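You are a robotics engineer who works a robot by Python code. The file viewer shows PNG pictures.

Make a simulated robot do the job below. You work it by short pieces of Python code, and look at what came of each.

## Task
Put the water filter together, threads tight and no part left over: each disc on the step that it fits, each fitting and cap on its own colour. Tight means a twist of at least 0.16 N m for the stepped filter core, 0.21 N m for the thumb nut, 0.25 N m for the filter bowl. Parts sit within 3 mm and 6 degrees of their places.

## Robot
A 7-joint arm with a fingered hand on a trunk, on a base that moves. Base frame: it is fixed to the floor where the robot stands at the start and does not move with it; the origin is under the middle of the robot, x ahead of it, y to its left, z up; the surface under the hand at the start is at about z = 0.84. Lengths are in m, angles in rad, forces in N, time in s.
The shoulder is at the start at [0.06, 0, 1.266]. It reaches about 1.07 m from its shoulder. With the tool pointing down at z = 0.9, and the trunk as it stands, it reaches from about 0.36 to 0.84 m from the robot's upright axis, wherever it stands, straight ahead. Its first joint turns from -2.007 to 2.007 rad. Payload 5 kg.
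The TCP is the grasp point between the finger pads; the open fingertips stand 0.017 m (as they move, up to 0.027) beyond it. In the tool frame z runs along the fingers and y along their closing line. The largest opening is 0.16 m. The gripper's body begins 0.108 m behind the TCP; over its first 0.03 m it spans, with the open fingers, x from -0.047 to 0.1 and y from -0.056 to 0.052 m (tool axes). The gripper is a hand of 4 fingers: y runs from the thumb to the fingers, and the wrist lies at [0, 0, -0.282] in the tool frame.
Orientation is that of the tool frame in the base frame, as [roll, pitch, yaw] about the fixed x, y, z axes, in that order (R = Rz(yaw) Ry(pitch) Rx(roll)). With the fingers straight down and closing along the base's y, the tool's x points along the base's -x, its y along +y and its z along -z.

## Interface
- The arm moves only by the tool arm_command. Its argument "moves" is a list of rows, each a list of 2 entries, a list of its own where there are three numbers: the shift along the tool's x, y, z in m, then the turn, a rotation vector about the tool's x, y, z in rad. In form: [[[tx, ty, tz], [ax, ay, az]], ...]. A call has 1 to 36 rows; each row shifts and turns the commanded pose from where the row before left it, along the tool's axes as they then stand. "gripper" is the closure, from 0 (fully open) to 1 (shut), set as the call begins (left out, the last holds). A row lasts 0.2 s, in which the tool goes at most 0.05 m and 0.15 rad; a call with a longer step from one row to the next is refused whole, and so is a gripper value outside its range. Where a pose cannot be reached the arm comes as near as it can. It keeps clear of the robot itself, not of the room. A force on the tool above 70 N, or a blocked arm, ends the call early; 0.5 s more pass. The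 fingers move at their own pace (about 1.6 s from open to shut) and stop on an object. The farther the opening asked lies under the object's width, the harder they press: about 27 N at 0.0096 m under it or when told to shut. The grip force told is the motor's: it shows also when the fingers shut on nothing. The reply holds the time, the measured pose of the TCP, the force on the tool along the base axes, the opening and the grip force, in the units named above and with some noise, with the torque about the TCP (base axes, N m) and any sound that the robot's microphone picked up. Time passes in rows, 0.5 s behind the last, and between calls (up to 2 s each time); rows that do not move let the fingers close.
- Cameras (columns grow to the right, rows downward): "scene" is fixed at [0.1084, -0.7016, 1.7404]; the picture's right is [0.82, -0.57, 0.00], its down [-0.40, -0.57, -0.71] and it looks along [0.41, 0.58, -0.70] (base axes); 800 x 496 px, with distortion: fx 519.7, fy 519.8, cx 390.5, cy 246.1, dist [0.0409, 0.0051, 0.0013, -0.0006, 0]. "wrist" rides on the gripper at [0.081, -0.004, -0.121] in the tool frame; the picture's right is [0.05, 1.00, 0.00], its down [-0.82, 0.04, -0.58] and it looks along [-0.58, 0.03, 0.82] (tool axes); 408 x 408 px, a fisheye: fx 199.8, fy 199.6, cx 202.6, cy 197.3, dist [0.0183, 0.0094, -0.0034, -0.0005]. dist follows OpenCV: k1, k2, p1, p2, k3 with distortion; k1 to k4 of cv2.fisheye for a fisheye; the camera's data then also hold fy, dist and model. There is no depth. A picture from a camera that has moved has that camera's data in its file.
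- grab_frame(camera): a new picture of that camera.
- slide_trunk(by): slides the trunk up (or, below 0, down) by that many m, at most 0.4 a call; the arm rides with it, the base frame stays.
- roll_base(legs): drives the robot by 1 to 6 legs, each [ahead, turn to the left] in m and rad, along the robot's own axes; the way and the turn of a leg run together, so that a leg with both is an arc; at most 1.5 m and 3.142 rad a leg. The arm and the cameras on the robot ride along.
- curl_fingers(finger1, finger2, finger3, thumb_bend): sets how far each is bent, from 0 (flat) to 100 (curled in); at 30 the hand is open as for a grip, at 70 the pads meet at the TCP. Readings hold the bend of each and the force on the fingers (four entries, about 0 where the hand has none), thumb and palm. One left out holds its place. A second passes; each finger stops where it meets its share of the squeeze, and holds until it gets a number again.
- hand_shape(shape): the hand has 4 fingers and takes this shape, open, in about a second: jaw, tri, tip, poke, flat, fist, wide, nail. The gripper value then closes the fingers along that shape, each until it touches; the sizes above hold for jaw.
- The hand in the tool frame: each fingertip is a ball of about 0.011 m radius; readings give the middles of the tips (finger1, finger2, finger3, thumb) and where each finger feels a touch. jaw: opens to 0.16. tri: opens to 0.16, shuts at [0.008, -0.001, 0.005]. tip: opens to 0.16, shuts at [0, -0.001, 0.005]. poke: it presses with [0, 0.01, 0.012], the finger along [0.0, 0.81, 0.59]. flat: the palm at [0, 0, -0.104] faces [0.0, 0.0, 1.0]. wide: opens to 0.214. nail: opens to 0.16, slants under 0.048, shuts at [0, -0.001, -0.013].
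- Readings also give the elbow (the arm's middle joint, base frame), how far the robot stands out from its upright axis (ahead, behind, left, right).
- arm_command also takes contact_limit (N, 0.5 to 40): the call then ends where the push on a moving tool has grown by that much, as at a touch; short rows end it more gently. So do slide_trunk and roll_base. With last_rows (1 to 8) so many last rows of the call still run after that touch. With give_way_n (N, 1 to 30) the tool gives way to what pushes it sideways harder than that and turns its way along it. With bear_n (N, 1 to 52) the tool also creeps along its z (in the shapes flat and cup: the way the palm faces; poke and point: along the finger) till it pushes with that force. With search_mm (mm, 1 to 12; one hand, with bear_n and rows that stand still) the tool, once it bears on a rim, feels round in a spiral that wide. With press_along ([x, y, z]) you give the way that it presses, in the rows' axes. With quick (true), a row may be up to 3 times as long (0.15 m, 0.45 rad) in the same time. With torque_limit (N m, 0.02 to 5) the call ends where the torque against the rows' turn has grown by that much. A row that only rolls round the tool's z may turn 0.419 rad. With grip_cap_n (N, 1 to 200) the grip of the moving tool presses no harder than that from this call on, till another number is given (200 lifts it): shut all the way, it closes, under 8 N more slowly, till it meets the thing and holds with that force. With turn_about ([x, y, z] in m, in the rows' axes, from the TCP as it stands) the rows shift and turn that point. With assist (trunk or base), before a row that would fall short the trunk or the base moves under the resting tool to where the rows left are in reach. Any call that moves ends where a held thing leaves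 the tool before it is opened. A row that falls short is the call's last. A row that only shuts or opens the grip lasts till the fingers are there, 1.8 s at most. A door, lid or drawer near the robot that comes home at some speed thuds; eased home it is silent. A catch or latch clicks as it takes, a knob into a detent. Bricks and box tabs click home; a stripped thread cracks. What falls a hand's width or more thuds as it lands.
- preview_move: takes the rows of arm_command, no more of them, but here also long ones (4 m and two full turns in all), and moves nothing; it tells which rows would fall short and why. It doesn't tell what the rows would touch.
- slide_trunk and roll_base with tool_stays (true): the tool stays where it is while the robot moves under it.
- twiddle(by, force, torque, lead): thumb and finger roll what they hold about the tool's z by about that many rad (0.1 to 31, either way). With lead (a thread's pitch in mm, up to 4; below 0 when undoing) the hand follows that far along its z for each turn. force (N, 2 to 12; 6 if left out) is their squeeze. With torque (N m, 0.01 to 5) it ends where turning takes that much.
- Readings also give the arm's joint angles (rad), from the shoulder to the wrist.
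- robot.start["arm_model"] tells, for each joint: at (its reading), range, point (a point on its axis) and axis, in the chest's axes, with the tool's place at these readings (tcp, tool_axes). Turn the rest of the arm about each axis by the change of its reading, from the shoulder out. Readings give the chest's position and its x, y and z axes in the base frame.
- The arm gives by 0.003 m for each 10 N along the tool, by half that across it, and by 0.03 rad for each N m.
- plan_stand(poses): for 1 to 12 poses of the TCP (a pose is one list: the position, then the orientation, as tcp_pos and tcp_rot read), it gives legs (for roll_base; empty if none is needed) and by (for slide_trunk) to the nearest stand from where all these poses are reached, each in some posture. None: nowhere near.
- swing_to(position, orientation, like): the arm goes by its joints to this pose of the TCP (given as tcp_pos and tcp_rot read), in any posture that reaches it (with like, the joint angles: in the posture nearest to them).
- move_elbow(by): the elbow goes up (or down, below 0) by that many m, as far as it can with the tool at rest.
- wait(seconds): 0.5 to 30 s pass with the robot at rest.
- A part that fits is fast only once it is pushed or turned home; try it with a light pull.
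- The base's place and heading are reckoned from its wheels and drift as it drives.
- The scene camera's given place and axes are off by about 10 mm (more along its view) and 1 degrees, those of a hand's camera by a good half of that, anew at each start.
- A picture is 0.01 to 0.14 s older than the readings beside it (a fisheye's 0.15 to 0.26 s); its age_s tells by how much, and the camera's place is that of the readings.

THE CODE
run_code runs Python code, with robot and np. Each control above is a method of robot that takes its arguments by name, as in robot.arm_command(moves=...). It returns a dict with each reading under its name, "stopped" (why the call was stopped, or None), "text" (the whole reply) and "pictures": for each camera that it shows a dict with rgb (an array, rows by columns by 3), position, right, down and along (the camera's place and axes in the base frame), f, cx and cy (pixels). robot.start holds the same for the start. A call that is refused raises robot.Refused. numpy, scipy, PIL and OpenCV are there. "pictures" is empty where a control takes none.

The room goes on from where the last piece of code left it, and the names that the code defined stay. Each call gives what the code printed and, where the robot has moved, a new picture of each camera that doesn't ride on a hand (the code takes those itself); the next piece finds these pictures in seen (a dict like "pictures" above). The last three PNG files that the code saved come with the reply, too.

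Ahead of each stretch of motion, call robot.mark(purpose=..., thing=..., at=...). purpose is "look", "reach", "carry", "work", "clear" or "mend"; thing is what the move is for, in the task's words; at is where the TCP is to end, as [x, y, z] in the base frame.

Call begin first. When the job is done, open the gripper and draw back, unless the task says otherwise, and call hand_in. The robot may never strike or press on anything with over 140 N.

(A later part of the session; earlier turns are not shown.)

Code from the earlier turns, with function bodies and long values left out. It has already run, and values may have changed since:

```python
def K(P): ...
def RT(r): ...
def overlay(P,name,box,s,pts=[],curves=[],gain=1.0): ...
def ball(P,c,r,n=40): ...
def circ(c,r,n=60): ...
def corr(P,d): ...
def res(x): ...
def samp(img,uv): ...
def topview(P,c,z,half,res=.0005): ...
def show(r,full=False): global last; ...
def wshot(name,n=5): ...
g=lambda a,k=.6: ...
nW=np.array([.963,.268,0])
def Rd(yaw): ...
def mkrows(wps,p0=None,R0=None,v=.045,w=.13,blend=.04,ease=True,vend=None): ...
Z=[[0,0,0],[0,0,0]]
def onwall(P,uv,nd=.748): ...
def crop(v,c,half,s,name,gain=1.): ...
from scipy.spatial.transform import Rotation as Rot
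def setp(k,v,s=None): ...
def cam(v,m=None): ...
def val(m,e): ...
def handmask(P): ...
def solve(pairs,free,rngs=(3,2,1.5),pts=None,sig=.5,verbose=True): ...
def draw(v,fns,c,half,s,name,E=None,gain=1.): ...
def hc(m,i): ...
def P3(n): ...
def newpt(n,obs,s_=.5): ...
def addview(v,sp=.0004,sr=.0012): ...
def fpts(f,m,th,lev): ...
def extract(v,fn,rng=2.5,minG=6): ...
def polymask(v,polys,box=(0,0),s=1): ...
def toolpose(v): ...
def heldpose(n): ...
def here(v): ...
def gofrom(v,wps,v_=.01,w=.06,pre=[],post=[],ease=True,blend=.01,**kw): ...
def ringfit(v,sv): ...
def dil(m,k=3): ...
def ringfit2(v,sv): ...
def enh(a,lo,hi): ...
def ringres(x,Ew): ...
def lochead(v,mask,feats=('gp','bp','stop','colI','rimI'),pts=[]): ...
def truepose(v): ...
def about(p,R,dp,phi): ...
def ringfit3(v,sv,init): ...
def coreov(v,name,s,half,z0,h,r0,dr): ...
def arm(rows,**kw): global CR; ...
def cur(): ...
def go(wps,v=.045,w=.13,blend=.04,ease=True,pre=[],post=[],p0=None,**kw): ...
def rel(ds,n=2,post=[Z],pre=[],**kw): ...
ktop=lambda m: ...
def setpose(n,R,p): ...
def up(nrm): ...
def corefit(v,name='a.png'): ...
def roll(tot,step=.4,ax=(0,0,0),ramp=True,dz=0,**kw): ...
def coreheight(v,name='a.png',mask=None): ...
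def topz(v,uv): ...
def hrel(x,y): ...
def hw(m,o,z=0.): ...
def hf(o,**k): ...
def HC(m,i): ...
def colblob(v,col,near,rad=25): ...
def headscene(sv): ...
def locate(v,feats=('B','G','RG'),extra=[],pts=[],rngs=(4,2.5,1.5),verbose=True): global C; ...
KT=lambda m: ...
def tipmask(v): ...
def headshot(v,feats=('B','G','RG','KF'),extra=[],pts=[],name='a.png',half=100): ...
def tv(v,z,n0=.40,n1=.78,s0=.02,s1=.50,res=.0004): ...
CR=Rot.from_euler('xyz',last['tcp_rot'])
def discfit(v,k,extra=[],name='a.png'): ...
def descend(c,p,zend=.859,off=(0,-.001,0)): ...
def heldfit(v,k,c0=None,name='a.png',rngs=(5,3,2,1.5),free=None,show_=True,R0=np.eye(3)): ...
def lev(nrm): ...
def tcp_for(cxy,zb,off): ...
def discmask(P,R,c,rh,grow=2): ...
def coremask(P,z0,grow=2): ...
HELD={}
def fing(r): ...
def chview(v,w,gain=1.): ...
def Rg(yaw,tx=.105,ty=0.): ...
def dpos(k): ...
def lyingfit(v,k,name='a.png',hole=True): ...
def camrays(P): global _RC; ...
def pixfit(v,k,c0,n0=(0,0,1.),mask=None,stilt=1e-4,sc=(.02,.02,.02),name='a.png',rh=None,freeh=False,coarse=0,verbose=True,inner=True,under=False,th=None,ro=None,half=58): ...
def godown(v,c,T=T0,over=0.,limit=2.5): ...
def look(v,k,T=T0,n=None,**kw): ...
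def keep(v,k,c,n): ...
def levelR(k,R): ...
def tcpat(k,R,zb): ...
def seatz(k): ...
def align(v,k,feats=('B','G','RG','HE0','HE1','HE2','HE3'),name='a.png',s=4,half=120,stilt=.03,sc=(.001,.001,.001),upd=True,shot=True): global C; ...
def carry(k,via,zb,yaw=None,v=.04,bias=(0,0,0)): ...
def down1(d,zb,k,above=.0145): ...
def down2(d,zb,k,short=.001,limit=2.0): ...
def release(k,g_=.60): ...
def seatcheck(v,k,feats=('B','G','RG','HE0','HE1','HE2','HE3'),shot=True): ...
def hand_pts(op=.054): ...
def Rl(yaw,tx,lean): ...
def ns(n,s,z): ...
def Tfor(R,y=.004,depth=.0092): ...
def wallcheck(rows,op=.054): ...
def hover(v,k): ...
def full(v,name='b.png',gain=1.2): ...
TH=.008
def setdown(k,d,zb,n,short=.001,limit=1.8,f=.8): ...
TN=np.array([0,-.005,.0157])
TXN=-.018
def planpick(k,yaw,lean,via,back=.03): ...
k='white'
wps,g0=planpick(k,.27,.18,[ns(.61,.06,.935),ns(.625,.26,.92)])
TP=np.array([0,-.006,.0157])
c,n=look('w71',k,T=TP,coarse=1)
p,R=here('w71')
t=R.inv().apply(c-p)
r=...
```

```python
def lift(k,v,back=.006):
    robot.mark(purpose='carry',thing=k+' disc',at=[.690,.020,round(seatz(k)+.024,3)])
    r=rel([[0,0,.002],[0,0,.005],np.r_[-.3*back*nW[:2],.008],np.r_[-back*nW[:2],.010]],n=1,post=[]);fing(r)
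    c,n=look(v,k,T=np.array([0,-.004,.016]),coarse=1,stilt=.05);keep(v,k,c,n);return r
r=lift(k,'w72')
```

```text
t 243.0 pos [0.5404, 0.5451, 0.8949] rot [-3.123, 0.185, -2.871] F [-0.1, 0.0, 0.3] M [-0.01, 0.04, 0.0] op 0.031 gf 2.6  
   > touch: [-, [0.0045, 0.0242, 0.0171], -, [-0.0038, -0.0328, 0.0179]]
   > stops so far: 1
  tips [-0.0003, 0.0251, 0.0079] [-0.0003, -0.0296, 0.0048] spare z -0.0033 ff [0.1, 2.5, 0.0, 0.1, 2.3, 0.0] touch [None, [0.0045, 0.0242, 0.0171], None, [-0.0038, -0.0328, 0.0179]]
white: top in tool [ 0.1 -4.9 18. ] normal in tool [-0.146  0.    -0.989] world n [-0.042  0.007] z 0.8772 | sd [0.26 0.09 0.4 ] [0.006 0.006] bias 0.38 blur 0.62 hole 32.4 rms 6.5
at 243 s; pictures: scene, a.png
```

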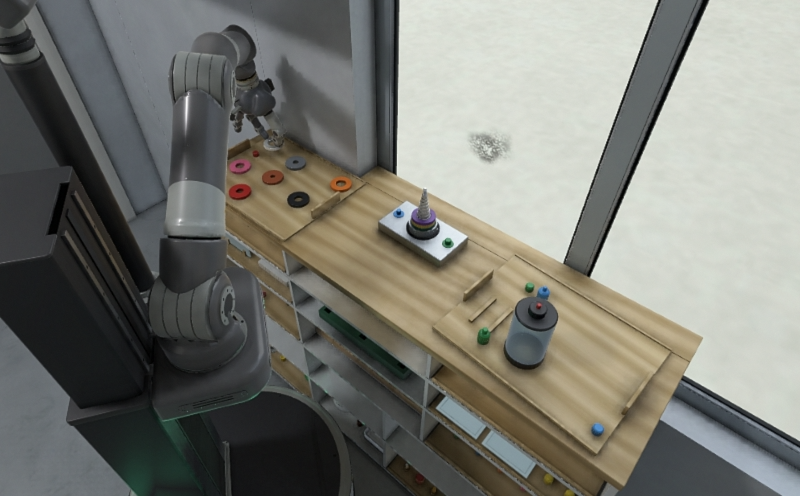

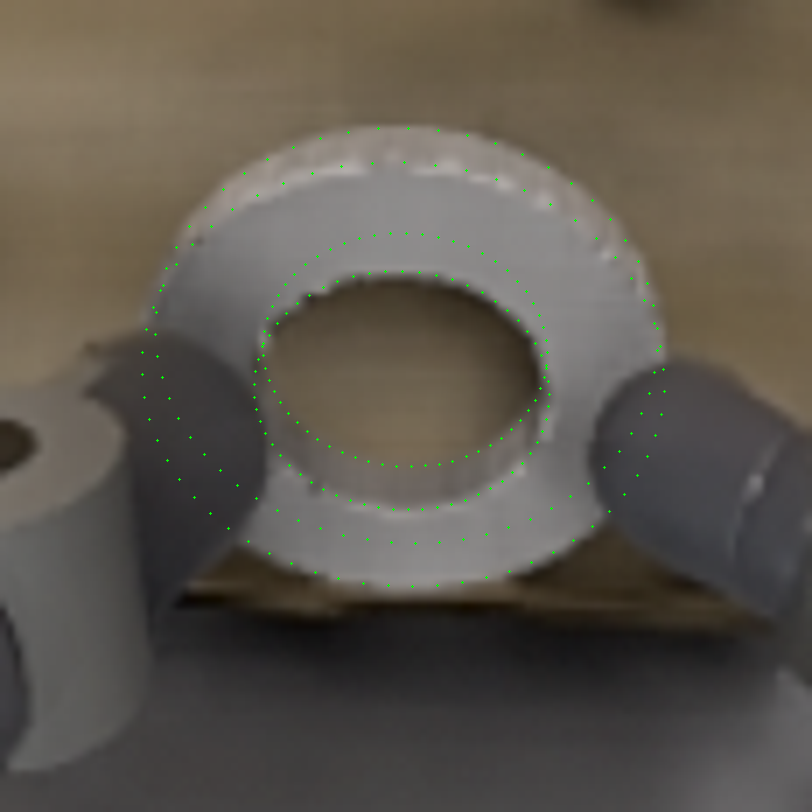

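```python
def heldlevel(v,k,z=.0160):
    p,R=here(v);c,n=pixfit(v,k,p+R.apply([.001,-.0048,z]),(0,0,1.),tipmask(v),sc=(.003,.003,.0004),name=None);keep(v,k,c,n)
heldlevel('w72',k)
r=carry(k,[(ns(.625,.29,.925),None),(ns(.615,.12,.935),None),(ns(.61,.02,.965),None)],.962,v=.04)
d,zb,n=align('w73',k,stilt=.03,sc=(.001,.001,.0005))
```

```text
white: top in tool [ 0.9 -4.8 16.2] normal in tool [-0.184 -0.018 -0.983] world n [-0.  0.] z 0.8787 | sd [0.14 0.07 0.21] [0. 0.] bias 0.19 blur 0.63 hole 32.4 rms 6.8
t 247.2 pos [0.6862, 0.023, 0.9869] rot [-3.123, 0.185, -2.871] F [0.2, -0.2, 0.7] M [0.0, -0.04, 0.0] op 0.0312 gf 2.6  
   > touch: [-, [0.0041, 0.0236, 0.0183], -, [-0.0054, -0.0324, 0.0198]]
   > stops so far: 1
  tips [-0.0003, 0.0254, 0.0063] [-0.0004, -0.0287, 0.0036] spare z -0.0019 ff [0.1, 2.5, 0.1, 0.0, 2.6, 0.1] touch [None, [0.0041, 0.0236, 0.0183], None, [-0.0054, -0.0324, 0.0198]]
white held [ 0.6 -5.1 15.5] [-0.16  -0.006 -0.987] was [ 0.9 -4.8 16.2] [-0.184 -0.018 -0.983]
  C [0.6904 0.0161] Ha 0.241 bottom z 0.9634 seat 0.914 shift mm [ 0.57 -1.5 ] (by old hold [ 1.02 -1.72] ) normal [-0.027  0.006]
at 247 s; pictures: scene, b.png, a.png
```

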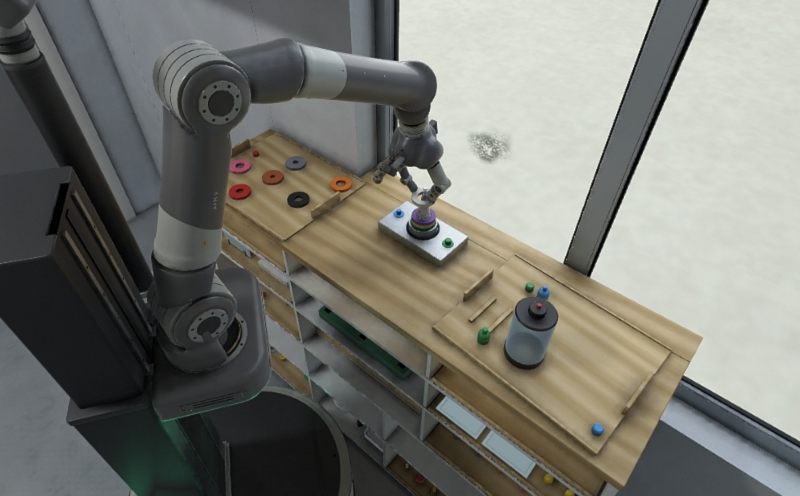

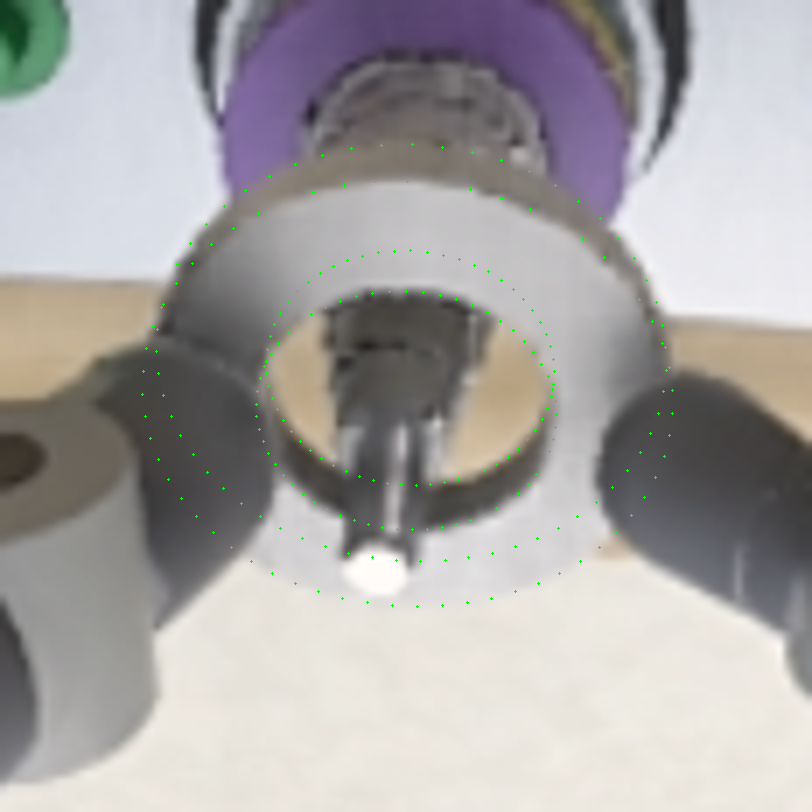

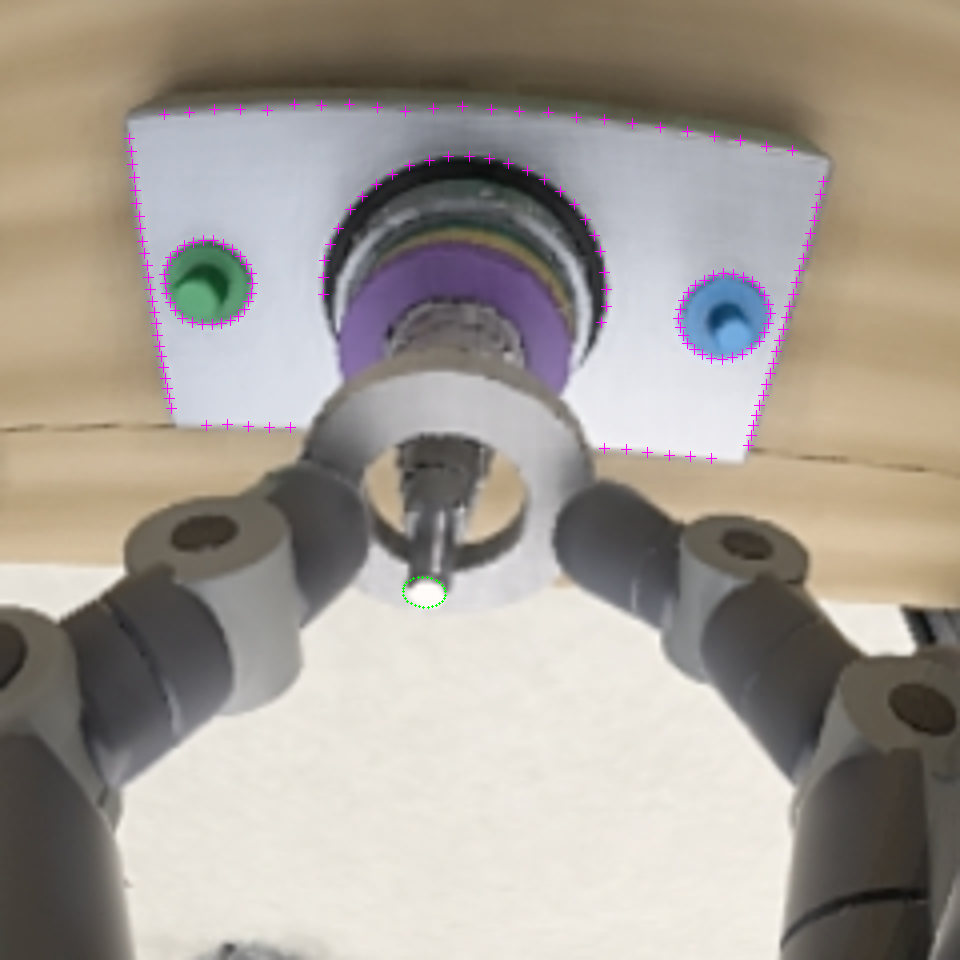

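```python
HELD[k]=(np.array([.0007,-.005,.0158]),np.array([-.17,-.01,-.985]))
def finish(k,d,zb,v1,v2,thr=.002):
    r=down1(d,zb,k,above=.0155)
    d,zb,n=align(v1,k,upd=False,stilt=.01,sc=(.0003,.0003,.0003))
    if np.linalg.norm(d)<thr:
        r=down2(d*.8,zb,k,short=-.0005,limit=2.2)
        d,zb,n=align(v2,k,upd=False,stilt=.02,sc=(.0006,.0006,.001))
    return d,zb,n
d,zb,n=finish(k,np.array([.0007,-.0016,0]),zb,'w74','w75')
```

```text
t 248.5 pos [0.689, 0.0197, 0.9526] rot [-3.123, 0.185, -2.871] F [0.3, -0.1, -0.4] M [0.01, 0.02, 0.02] op 0.0312 gf 3.2  
   > touch: [-, [0.0048, 0.0236, 0.0187], -, [-0.0049, -0.0332, 0.0186]]
   > stops so far: 1
  tips [-0.0003, 0.0254, 0.0063] [-0.0004, -0.0287, 0.0036] spare z -0.0041 ff [0.0, 2.5, 0.0, 0.0, 2.4, 0.0] touch [None, [0.0048, 0.0236, 0.0187], None, [-0.0049, -0.0332, 0.0186]]
white held [ 1.1 -4.8 15.7] [-0.185 -0.023 -0.982] was [ 0.7 -5.  15.8] [-0.17  -0.01  -0.985]
  C [0.6926 0.015 ] Ha 0.241 bottom z 0.9305 seat 0.914 shift mm [1.35 1.01] (by old hold [0.8  1.18] ) normal [ 0.003 -0.004]
t 249.9 pos [0.6895, 0.0204, 0.9474] rot [-3.123, 0.185, -2.871] F [-0.1, 0.1, 1.2] M [0.0, 0.02, 0.0] op 0.0314 gf 3.1 STOP: stopped in row 5: the force on the tool changed by as much as was asked; the commanded pose now lies on the row's line, as far along as the tool got
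   > touch: [-, [0.0047, 0.0237, 0.0183], -, [-0.003, -0.0324, 0.0177]]
   > stops so far: 1
   > stopped in row 5: the force on the tool changed by as much as was asked; the commanded pose now lies on the row's line, as far along as the tool got
  tips [-0.0003, 0.0254, 0.0063] [-0.0004, -0.0287, 0.0036] spare z -0.0041 ff [0.0, 3.2, 0.0, 0.0, 3.0, 0.0] touch [None, [0.0047, 0.0237, 0.0183], None, [-0.003, -0.0324, 0.0177]]
white held [ 0.9 -4.8 15.9] [-0.229 -0.029 -0.973] was [ 0.7 -5.  15.8] [-0.17  -0.01  -0.985]
  C [0.6916 0.016 ] Ha 0.242 bottom z 0.9232 seat 0.914 shift mm [0.41 0.58] (by old hold [-0.37  0.74] ) normal [0.048 0.001]
at 250 s; pictures: scene, b.png, a.png
```

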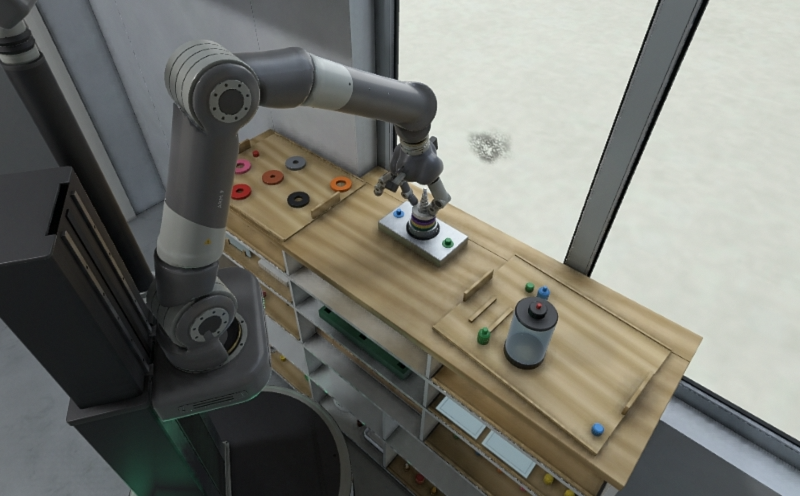

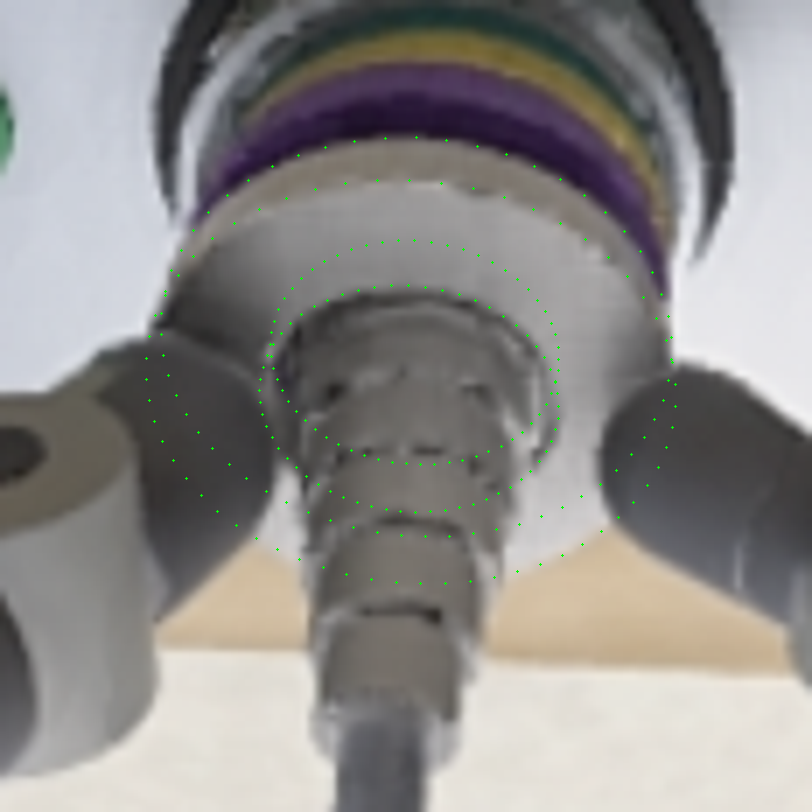

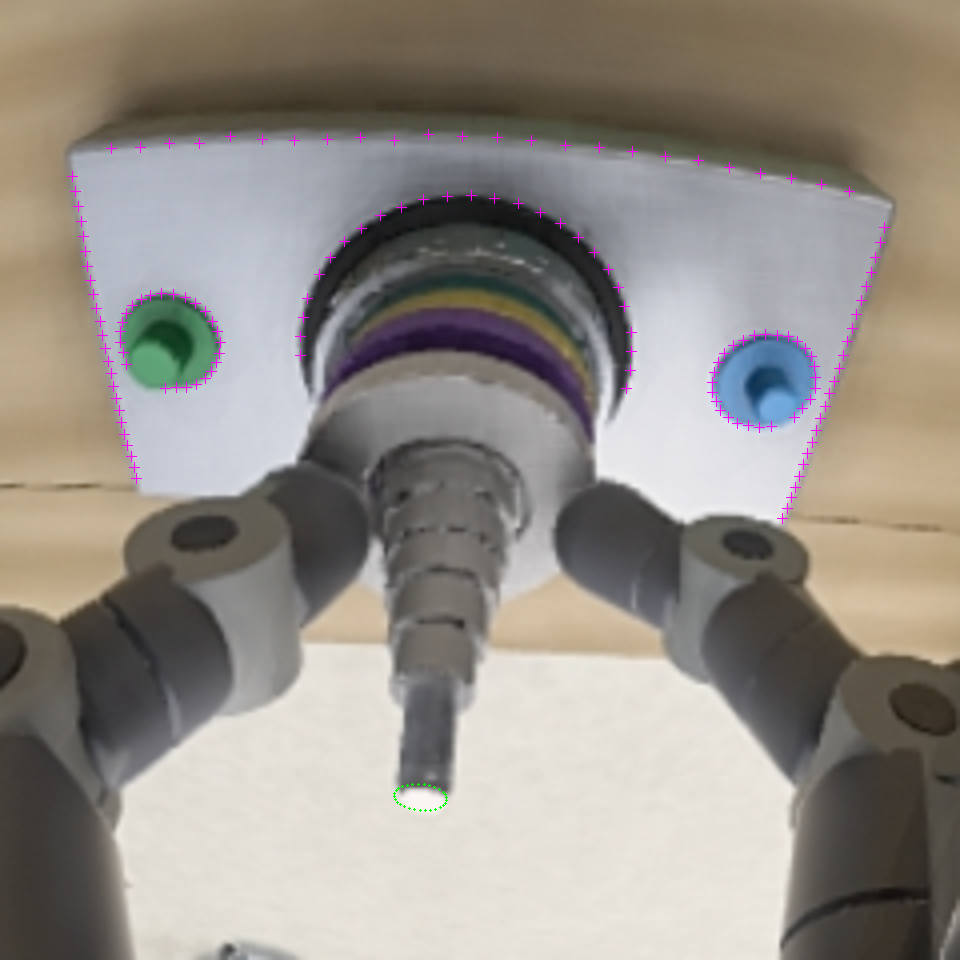

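```python
r=rel([[-.0009,.0005,0],[0,0,-.0015],[0,0,-.0025],[0,0,-.0025],[0,0,-.003]],n=1,post=[],contact_limit=3);fing(r)
d,zb,n=align('w76',k,upd=False,stilt=.02,sc=(.0006,.0006,.001))
```

```text
t 251.7 pos [0.6879, 0.0202, 0.9395] rot [-3.123, 0.185, -2.871] F [0.0, 0.5, 0.3] M [0.03, -0.01, -0.01] op 0.0312 gf 3.3 STOP: stopped in row 5: the force on the tool changed by as much as was asked; the commanded pose now lies on the row's line, as far along as the tool got
   > touch: [-, [0.004, 0.0237, 0.0185], -, [-0.0045, -0.0312, 0.0165]]
   > stops so far: 1
   > stopped in row 5: the force on the tool changed by as much as was asked; the commanded pose now lies on the row's line, as far along as the tool got
  tips [-0.0003, 0.0254, 0.006] [-0.0008, -0.03, 0.0042] spare z -0.0041 ff [0.0, 3.3, 0.0, 0.0, 2.8, 0.0] touch [None, [0.004, 0.0237, 0.0185], None, [-0.0045, -0.0312, 0.0165]]
white held [ 0.9 -5.  15.9] [-0.193 -0.013 -0.981] was [ 0.7 -5.  15.8] [-0.17  -0.01  -0.985]
  C [0.6921 0.017 ] Ha 0.242 bottom z 0.9153 seat 0.914 shift mm [ 0.65 -0.06] (by old hold [ 0.3  -0.12] ) normal [0.008 0.007]
at 252 s; pictures: scene, b.png, a.png
```

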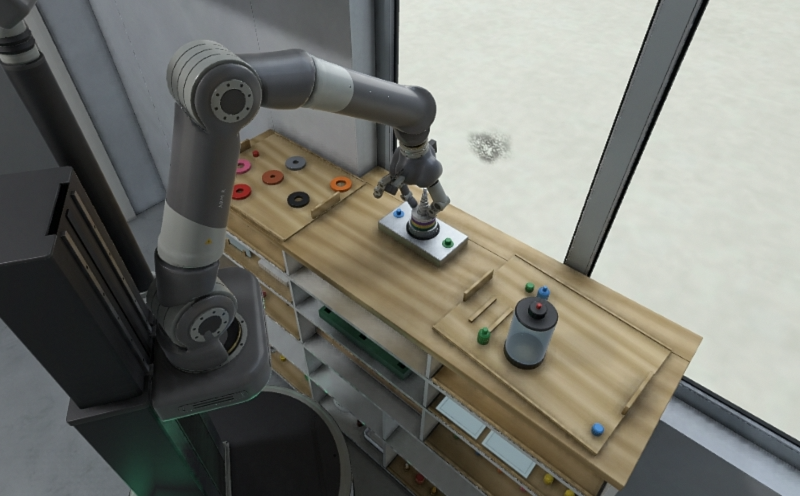

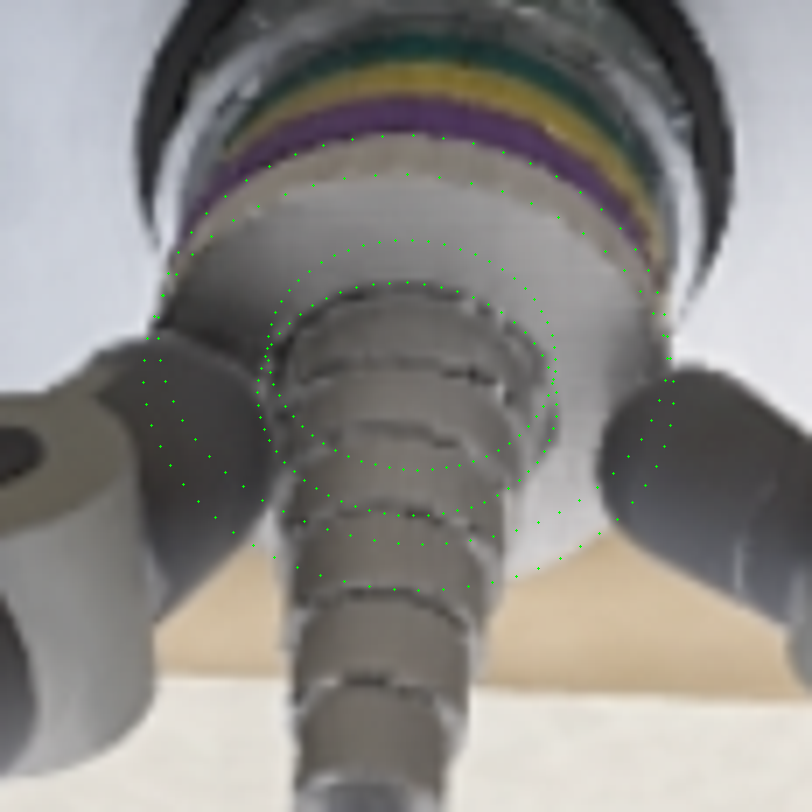

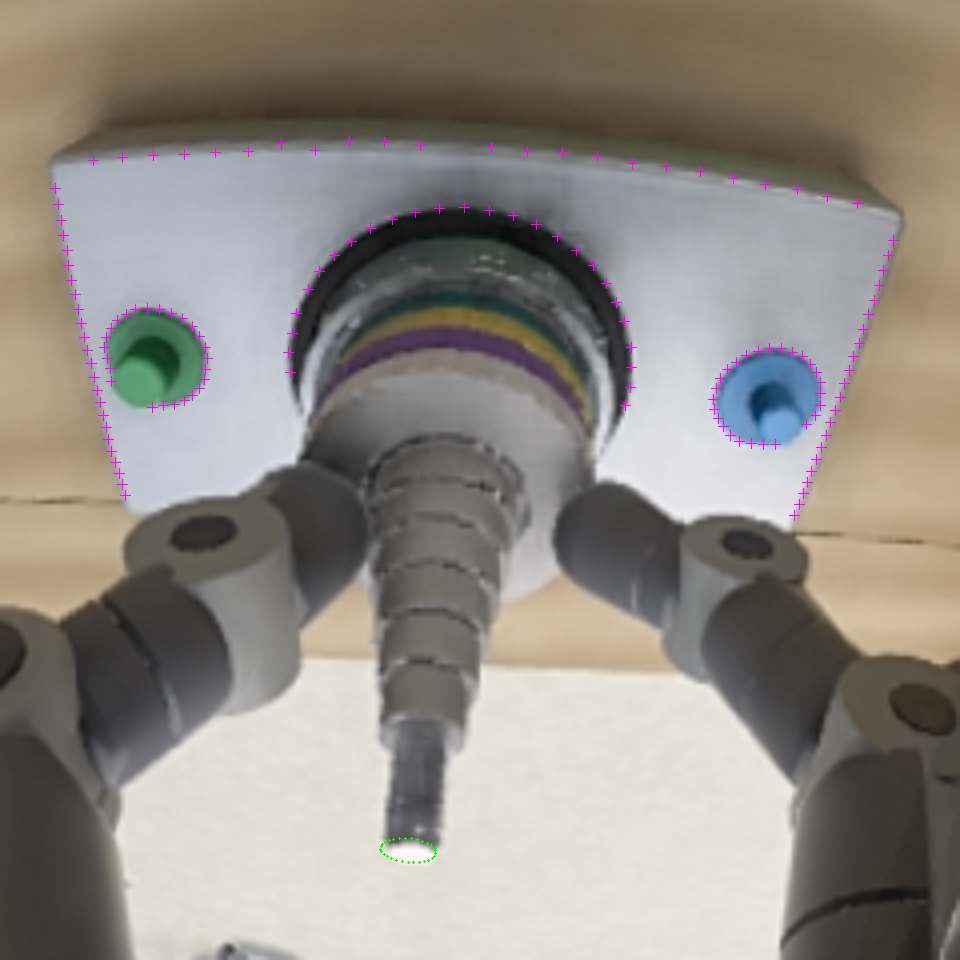

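```python
r=release(k,.72);seatcheck('w77',k)
k='orange';wps,g0=planpick(k,.27,.18,[ns(.62,.03,.935)],back=.02)
robot.mark(purpose='reach',thing=k+' disc',at=g0.round(4).tolist())
r=go(wps,v=.045,blend=.04,post=[Z]);fing(r)
wshot('w78');addview('w78');c,n=pixfit('w78',k,dpos(k)+[0,0,.0005],mask=tipmask('w78'),coarse=4,sc=(.02,.02,.0015),freeh=True,name='b.png')
```

```text
t 253.5 pos [0.6882, 0.0208, 0.9467] rot [-3.123, 0.185, -2.871] F [0.0, -0.6, -0.4] M [0.02, 0.01, 0.0] op 0.045 gf 0.0  
   > stops so far: 1
  tips [-0.0002, 0.033, 0.0059] [0.0, -0.0353, 0.0046] spare z -0.0148 ff [0.0, 0.0, 0.0, 0.0, 0.1, 0.0] touch None
white C [0.6918 0.0161] Ha 0.238 top z 0.9239 want 0.922 off mm [-1.2  0.1] tilt deg [ 1.9 -0.2]
max n beside wall 0.718 rows 10 every row is in reach
t 256.0 pos [0.6193, 0.3017, 0.887] rot [-3.123, 0.185, -2.869] F [0.4, -0.1, 0.5] M [-0.02, 0.01, -0.03] op 0.0451 gf 0.0  
   > stops so far: 1
  tips [-0.0002, 0.033, 0.0059] [0.0, -0.0353, 0.0046] spare z -0.0148 ff [0.0, 0.0, 0.1, 0.1, 0.1, 0.0] touch None
orange: top in tool [ 3.5 -6.9 32. ] normal in tool [-0.183 -0.018 -0.983] world n [-0.  0.] z 0.8556 | sd [0.52 0.1  0.76] [0. 0.] bias 0.22 blur 0.79 hole 29.7 rms 3.8
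at 256 s; pictures: scene, a.png, b.png
```

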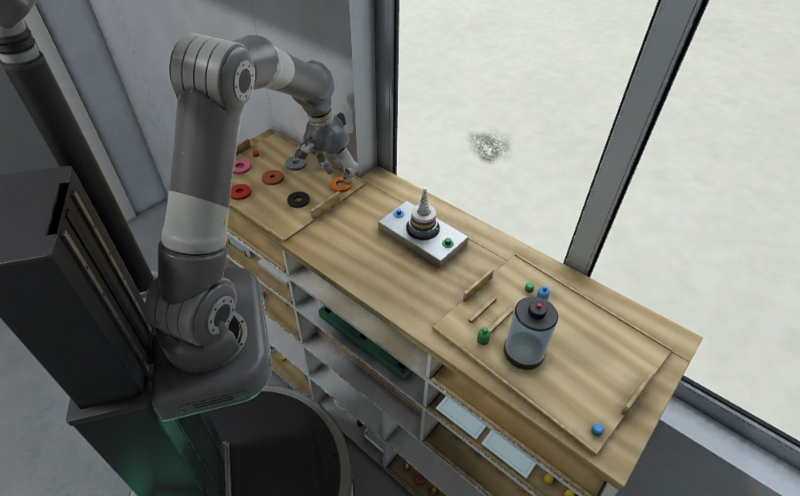

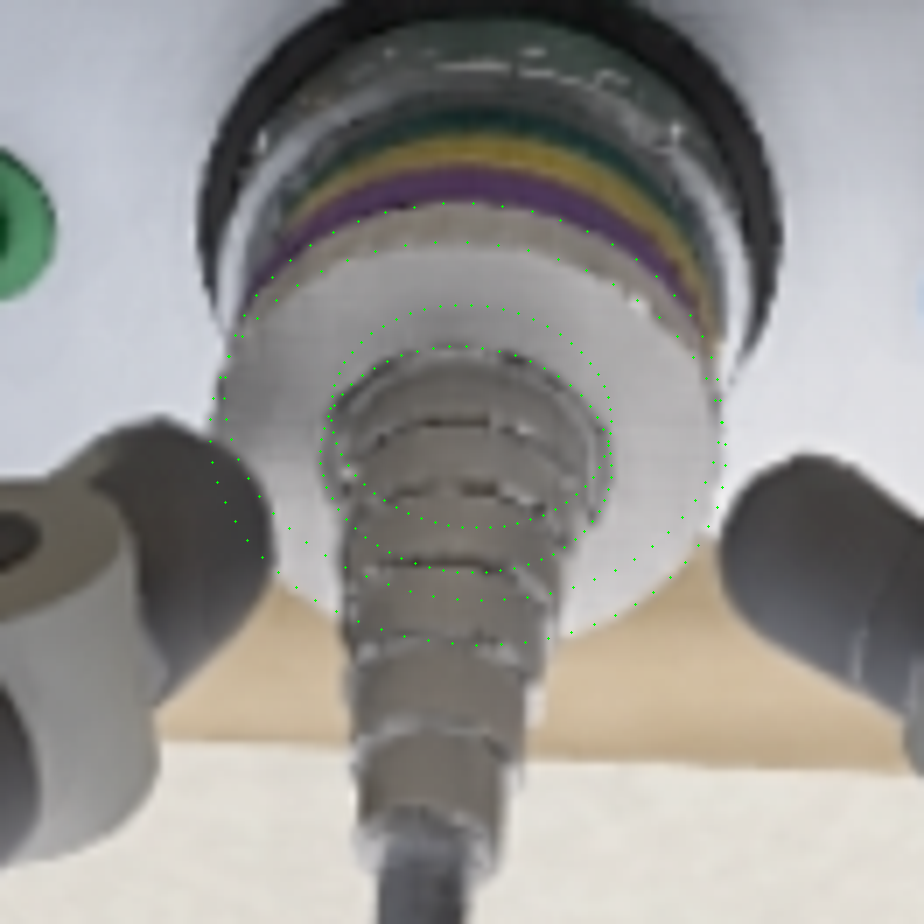

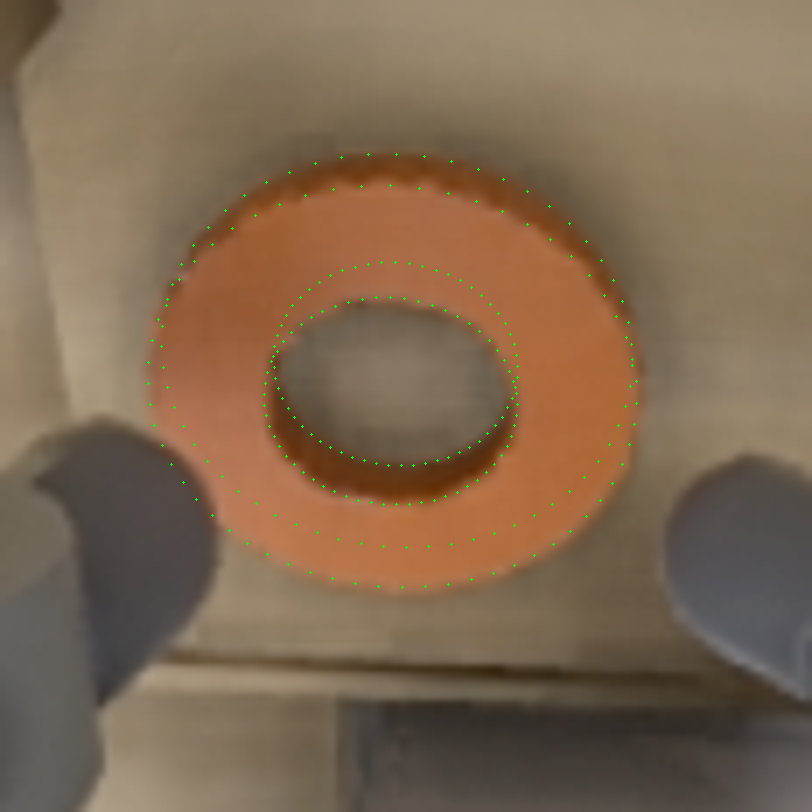

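```python
def grab(k,v0,c,v1,v2,back=.006):
    r=godown(v0,c,TP,over=.003,limit=1.6)
    c,n=look(v1,k,T=TP,coarse=1)
    p,R=here(v1);t=R.inv().apply(c-p)
    if not(r['stopped'] and abs(t[2]-.0153)<.0016 and abs(t[0])<.003): print('NOT CLOSED');return False
    r=arm([Z]*4,gripper=.90,grip_cap_n=5);fing(r);t=r.get('touch')
    if not(t and t[1] and t[3] and t[3][1]<r['fingertips'][3][1]-.0012 and abs(t[3][1]-t[1][1])>.054): print('NOT LIFTED');return False
    r=lift(k,v2,back);heldlevel(v2,k);t=r.get('touch');return bool(t and t[1] and t[3])
ok=grab(k,'w78',c,'w79','w80');print(ok)
```

```text
move mm [ -0.2  -1.3 -19.6]
t 258.0 pos [0.6173, 0.2993, 0.8692] rot [-3.123, 0.187, -2.869] F [-0.7, -0.5, 1.2] M [-0.05, -0.05, 0.01] op 0.0455 gf 0.0 STOP: stopped in row 6: the force on the tool changed by as much as was asked; the commanded pose now lies on the row's line, as far along as the tool got
   > touch: [-, -, -, [0.0018, -0.032, 0.0148]]
   > stops so far: 1
   > stopped in row 6: the force on the tool changed by as much as was asked; the commanded pose now lies on the row's line, as far along as the tool got
  tips [-0.0002, 0.033, 0.0059] [0.0, -0.0353, 0.0046] spare z -0.0148 ff [0.0, 0.0, 0.1, 0.0, 1.2, 0.0] touch [None, None, None, [0.0018, -0.032, 0.0148]]
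orange: top in tool [-2.2 -4.4 15.2] normal in tool [-0.185 -0.02  -0.983] world n [0. 0.] z 0.8546 | sd [0.16 0.07 0.22] [0. 0.] bias 0.11 blur 0.85 hole 29.4 rms 3.7
t 259.7 pos [0.6183, 0.3003, 0.8705] rot [-3.127, 0.187, -2.87] F [0.8, 1.0, 3.9] M [0.03, 0.01, 0.02] op 0.0335 gf 4.9  
   > mean force: [-0.26, 0.45, 3.54]
   > touch: [-, [-0.0014, 0.0249, 0.0171], -, [-0.0007, -0.0309, 0.0179]]
   > stops so far: 1
  tips [-0.0006, 0.0278, 0.0063] [0.001, -0.0288, 0.0037] spare z 0.0003 ff [0.0, 6.3, 0.1, 0.1, 4.9, 0.1] touch [None, [-0.0014, 0.0249, 0.0171], None, [-0.0007, -0.0309, 0.0179]]
t 261.0 pos [0.6102, 0.2964, 0.894] rot [-3.125, 0.185, -2.87] F [0.1, 0.7, -0.9] M [-0.01, 0.0, -0.04] op 0.0336 gf 3.1  
   > touch: [-, [-0.0018, 0.0246, 0.0182], -, [-0.0023, -0.0338, 0.0174]]
   > stops so far: 1
  tips [-0.0006, 0.0278, 0.0063] [0.001, -0.0288, 0.0037] spare z -0.0017 ff [0.1, 2.3, 0.0, 0.1, 2.0, 0.0] touch [None, [-0.0018, 0.0246, 0.0182], None, [-0.0023, -0.0338, 0.0174]]
orange: top in tool [-1.9 -4.  16.8] normal in tool [-0.064  0.021 -0.998] world n [-0.126  0.005] z 0.8782 | sd [0.3  0.1  0.41] [0.007 0.007] bias 0.2 blur 0.73 hole 29.4 rms 5.8
orange: top in tool [-2.6 -4.6 17.2] normal in tool [-0.183 -0.017 -0.983] world n [-0.  0.] z 0.8779 | sd [0.23 0.14 0.29] [0. 0.] bias -0.86 blur 1.1 hole 29.4 rms 6.6
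True
at 261 s; pictures: scene, a.png
```

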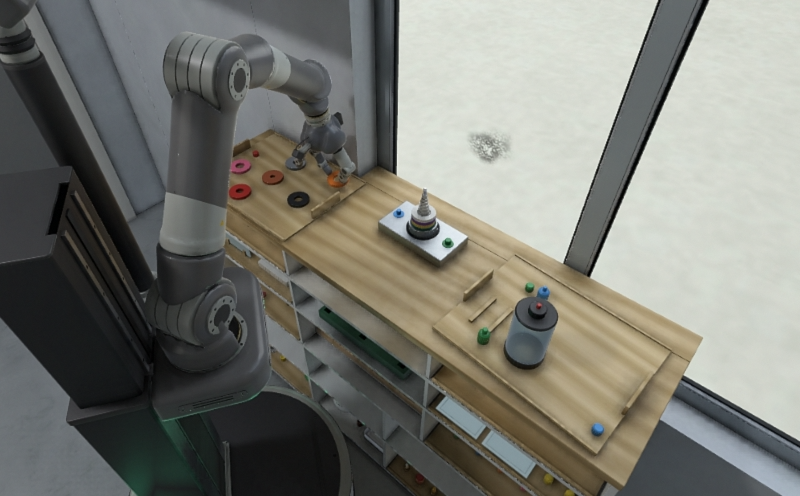

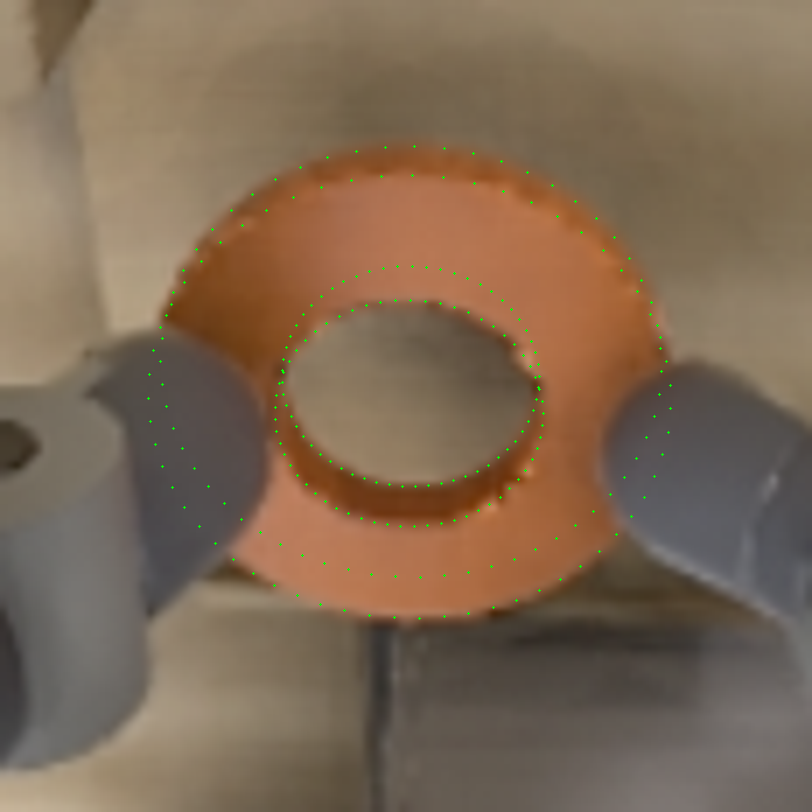

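```python
def heldfree(v,k,z=.0163):
    p,R=here(v);c,n=pixfit(v,k,p+R.apply([-.0005,-.0045,z]),R.apply([-.1,0,-1.]),tipmask(v),sc=(.003,.003,.0004),stilt=.1,coarse=2,name=None);keep(v,k,c,n)
heldfree('w80',k)
R_=levelR(k,CR)
r=carry(k,[(ns(.64,.075,.93),None),(ns(.615,-.01,.975),R_)],.968,v=.036)
d,zb,n=align('w81',k,stilt=.05,sc=(.001,.001,.0004))
```

```text
orange: top in tool [-1.9 -4.  16.7] normal in tool [-0.065  0.023 -0.998] world n [-0.126  0.007] z 0.8783 | sd [0.21 0.09 0.29] [0.006 0.007] bias 0.2 blur 0.73 hole 29.4 rms 5.9
t 264.3 pos [0.6893, 0.0199, 0.9926] rot [3.122, 0.063, -2.879] F [-0.2, -0.6, -0.5] M [-0.02, 0.02, -0.01] op 0.0328 gf 2.9  
   > touch: [-, [-0.002, 0.0248, 0.0173], -, [-0.0028, -0.0337, 0.0186]]
   > stops so far: 1
  tips [-0.0002, 0.0261, 0.0066] [0.001, -0.0288, 0.0037] spare z -0.0018 ff [0.0, 2.4, 0.0, 0.1, 2.3, 0.0] touch [None, [-0.002, 0.0248, 0.0173], None, [-0.0028, -0.0337, 0.0186]]
orange held [-1.7 -4.4 15.8] [-0.086 -0.013 -0.996] was [-1.9 -4.  16.7] [-0.065  0.023 -0.998]
  C [0.6928 0.0161] Ha 0.239 bottom z 0.9703 seat 0.923 shift mm [ 0.48 -0.73] (by old hold [ 0.13 -0.98] ) normal [ 0.029 -0.024]
at 264 s; pictures: scene, b.png, a.png
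```

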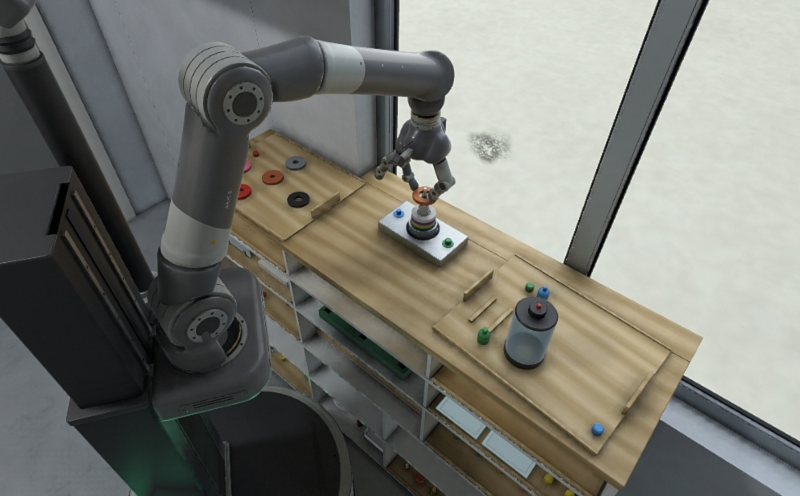

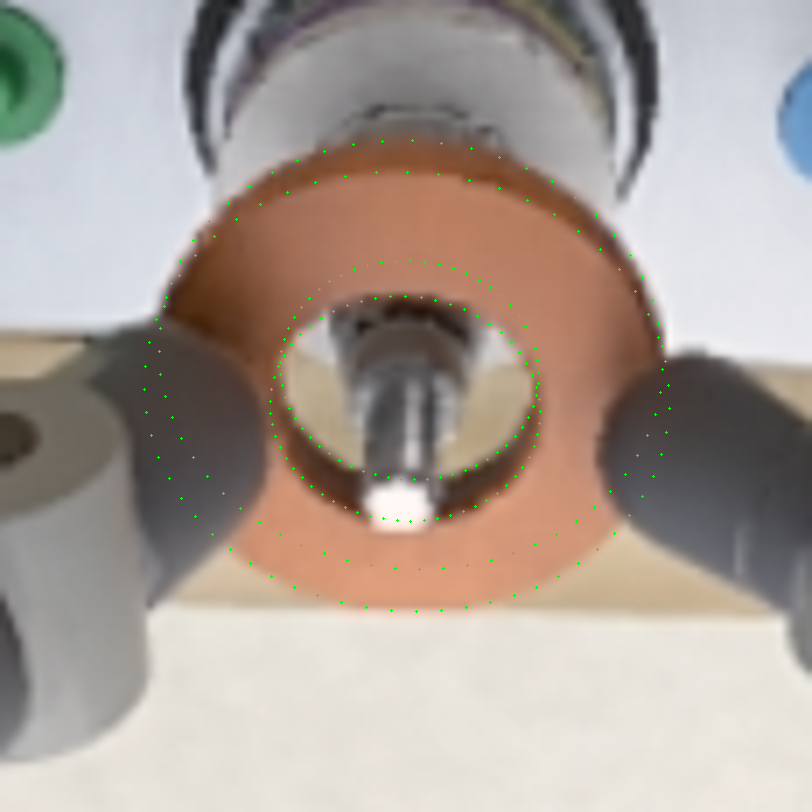

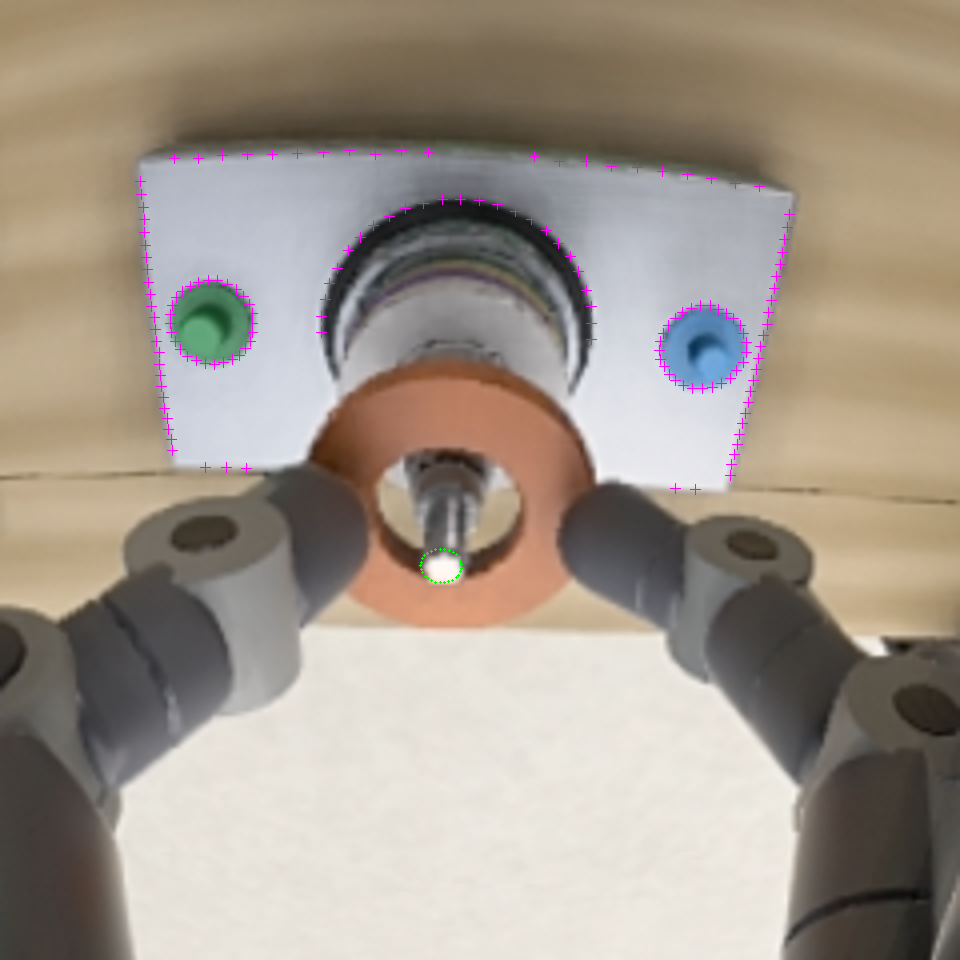

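```python
def camdir():
    o=-CR.apply([1,0,0]);o[2]=0;return o/np.linalg.norm(o)
def down1(d,zb,k,above=.0155,n=None,f=.7):
    dz=seatz(k)+above-zb;ct,nt=HELD[k]
    rv=np.zeros(3) if n is None else lev(n).as_rotvec()*f
    if dz<-.02: W=[(.5,.2),(.5,.3),(0,.3),(0,.15),(0,.05)]
    else: W=[(.6,.35),(.4,.45),(0,.2)]
    R=CR;rows=[]
    for a,b in W:
        rows.append([R.inv().apply(d*a+[0,0,dz*b]).round(6).tolist(),R.inv().apply(rv*a).round(6).tolist()]);R=Rot.from_rotvec(rv*a)*R
    r=arm(rows+[Z],turn_about=(ct-TH*nt).round(4).tolist());fing(r);return r
def finish(k,d,zb,n,v1,v2,thr=.002,b=.0007):
    r=down1(d-b*camdir(),zb,k,n=n)
    d,zb,n=align(v1,k,upd=False,stilt=.01,sc=(.0003,.0003,.0003));d=d-b*camdir()
    if np.linalg.norm(d)<thr:
        r=down2(d*.9,zb,k,short=-.0005,limit=2.4)
        d,zb,n=align(v2,k,upd=False,stilt=.02,sc=(.0006,.0006,.001));d=d-b*camdir()
    return d,zb,n
d,zb,n=finish(k,d,zb,n,'w82','w83')
```

```text
t 265.6 pos [0.6865, 0.0179, 0.9617] rot [3.14, 0.077, -2.877] F [-1.3, 1.0, 0.3] M [0.0, -0.02, -0.02] op 0.0328 gf 2.7  
   > touch: [-, [-0.0019, 0.025, 0.0186], -, [-0.0032, -0.0334, 0.0189]]
   > stops so far: 1
  tips [-0.0002, 0.0261, 0.0066] [0.001, -0.0288, 0.0037] spare z -0.0042 ff [0.0, 2.4, 0.0, 0.0, 2.4, 0.0] touch [None, [-0.0019, 0.025, 0.0186], None, [-0.0032, -0.0334, 0.0189]]
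orange held [-1.6 -4.2 15.5] [-0.083 -0.011 -0.996] was [-1.7 -4.4 15.8] [-0.086 -0.013 -0.996]
  C [0.6934 0.0147] Ha 0.238 bottom z 0.9389 seat 0.923 shift mm [1.74 0.44] (by old hold [1.62 0.58] ) normal [ 0.009 -0.009]
t 267.7 pos [0.6878, 0.0184, 0.9472] rot [3.14, 0.079, -2.877] F [-0.8, -0.3, 1.6] M [0.0, 0.0, -0.01] op 0.0327 gf 2.7 STOP: stopped in row 7: the force on the tool changed by as much as was asked; the commanded pose now lies on the row's line, as far along as the tool got
   > touch: [-, [-0.0023, 0.0255, 0.0176], -, [-0.0018, -0.0313, 0.0181]]
   > stops so far: 1
   > stopped in row 7: the force on the tool changed by as much as was asked; the commanded pose now lies on the row's line, as far along as the tool got
  tips [-0.0004, 0.0272, 0.0058] [0.001, -0.0288, 0.0037] spare z -0.0042 ff [0.0, 3.4, 0.0, 0.0, 3.3, 0.0] touch [None, [-0.0023, 0.0255, 0.0176], None, [-0.0018, -0.0313, 0.0181]]
orange held [-1.6 -4.1 15.7] [-0.106 -0.015 -0.994] was [-1.7 -4.4 15.8] [-0.086 -0.013 -0.996]
  C [0.6924 0.0164] Ha 0.24 bottom z 0.9243 seat 0.923 shift mm [0.42 0.25] (by old hold [0.06 0.51] ) normal [ 0.033 -0.009]
at 268 s; pictures: scene, b.png, a.png
```

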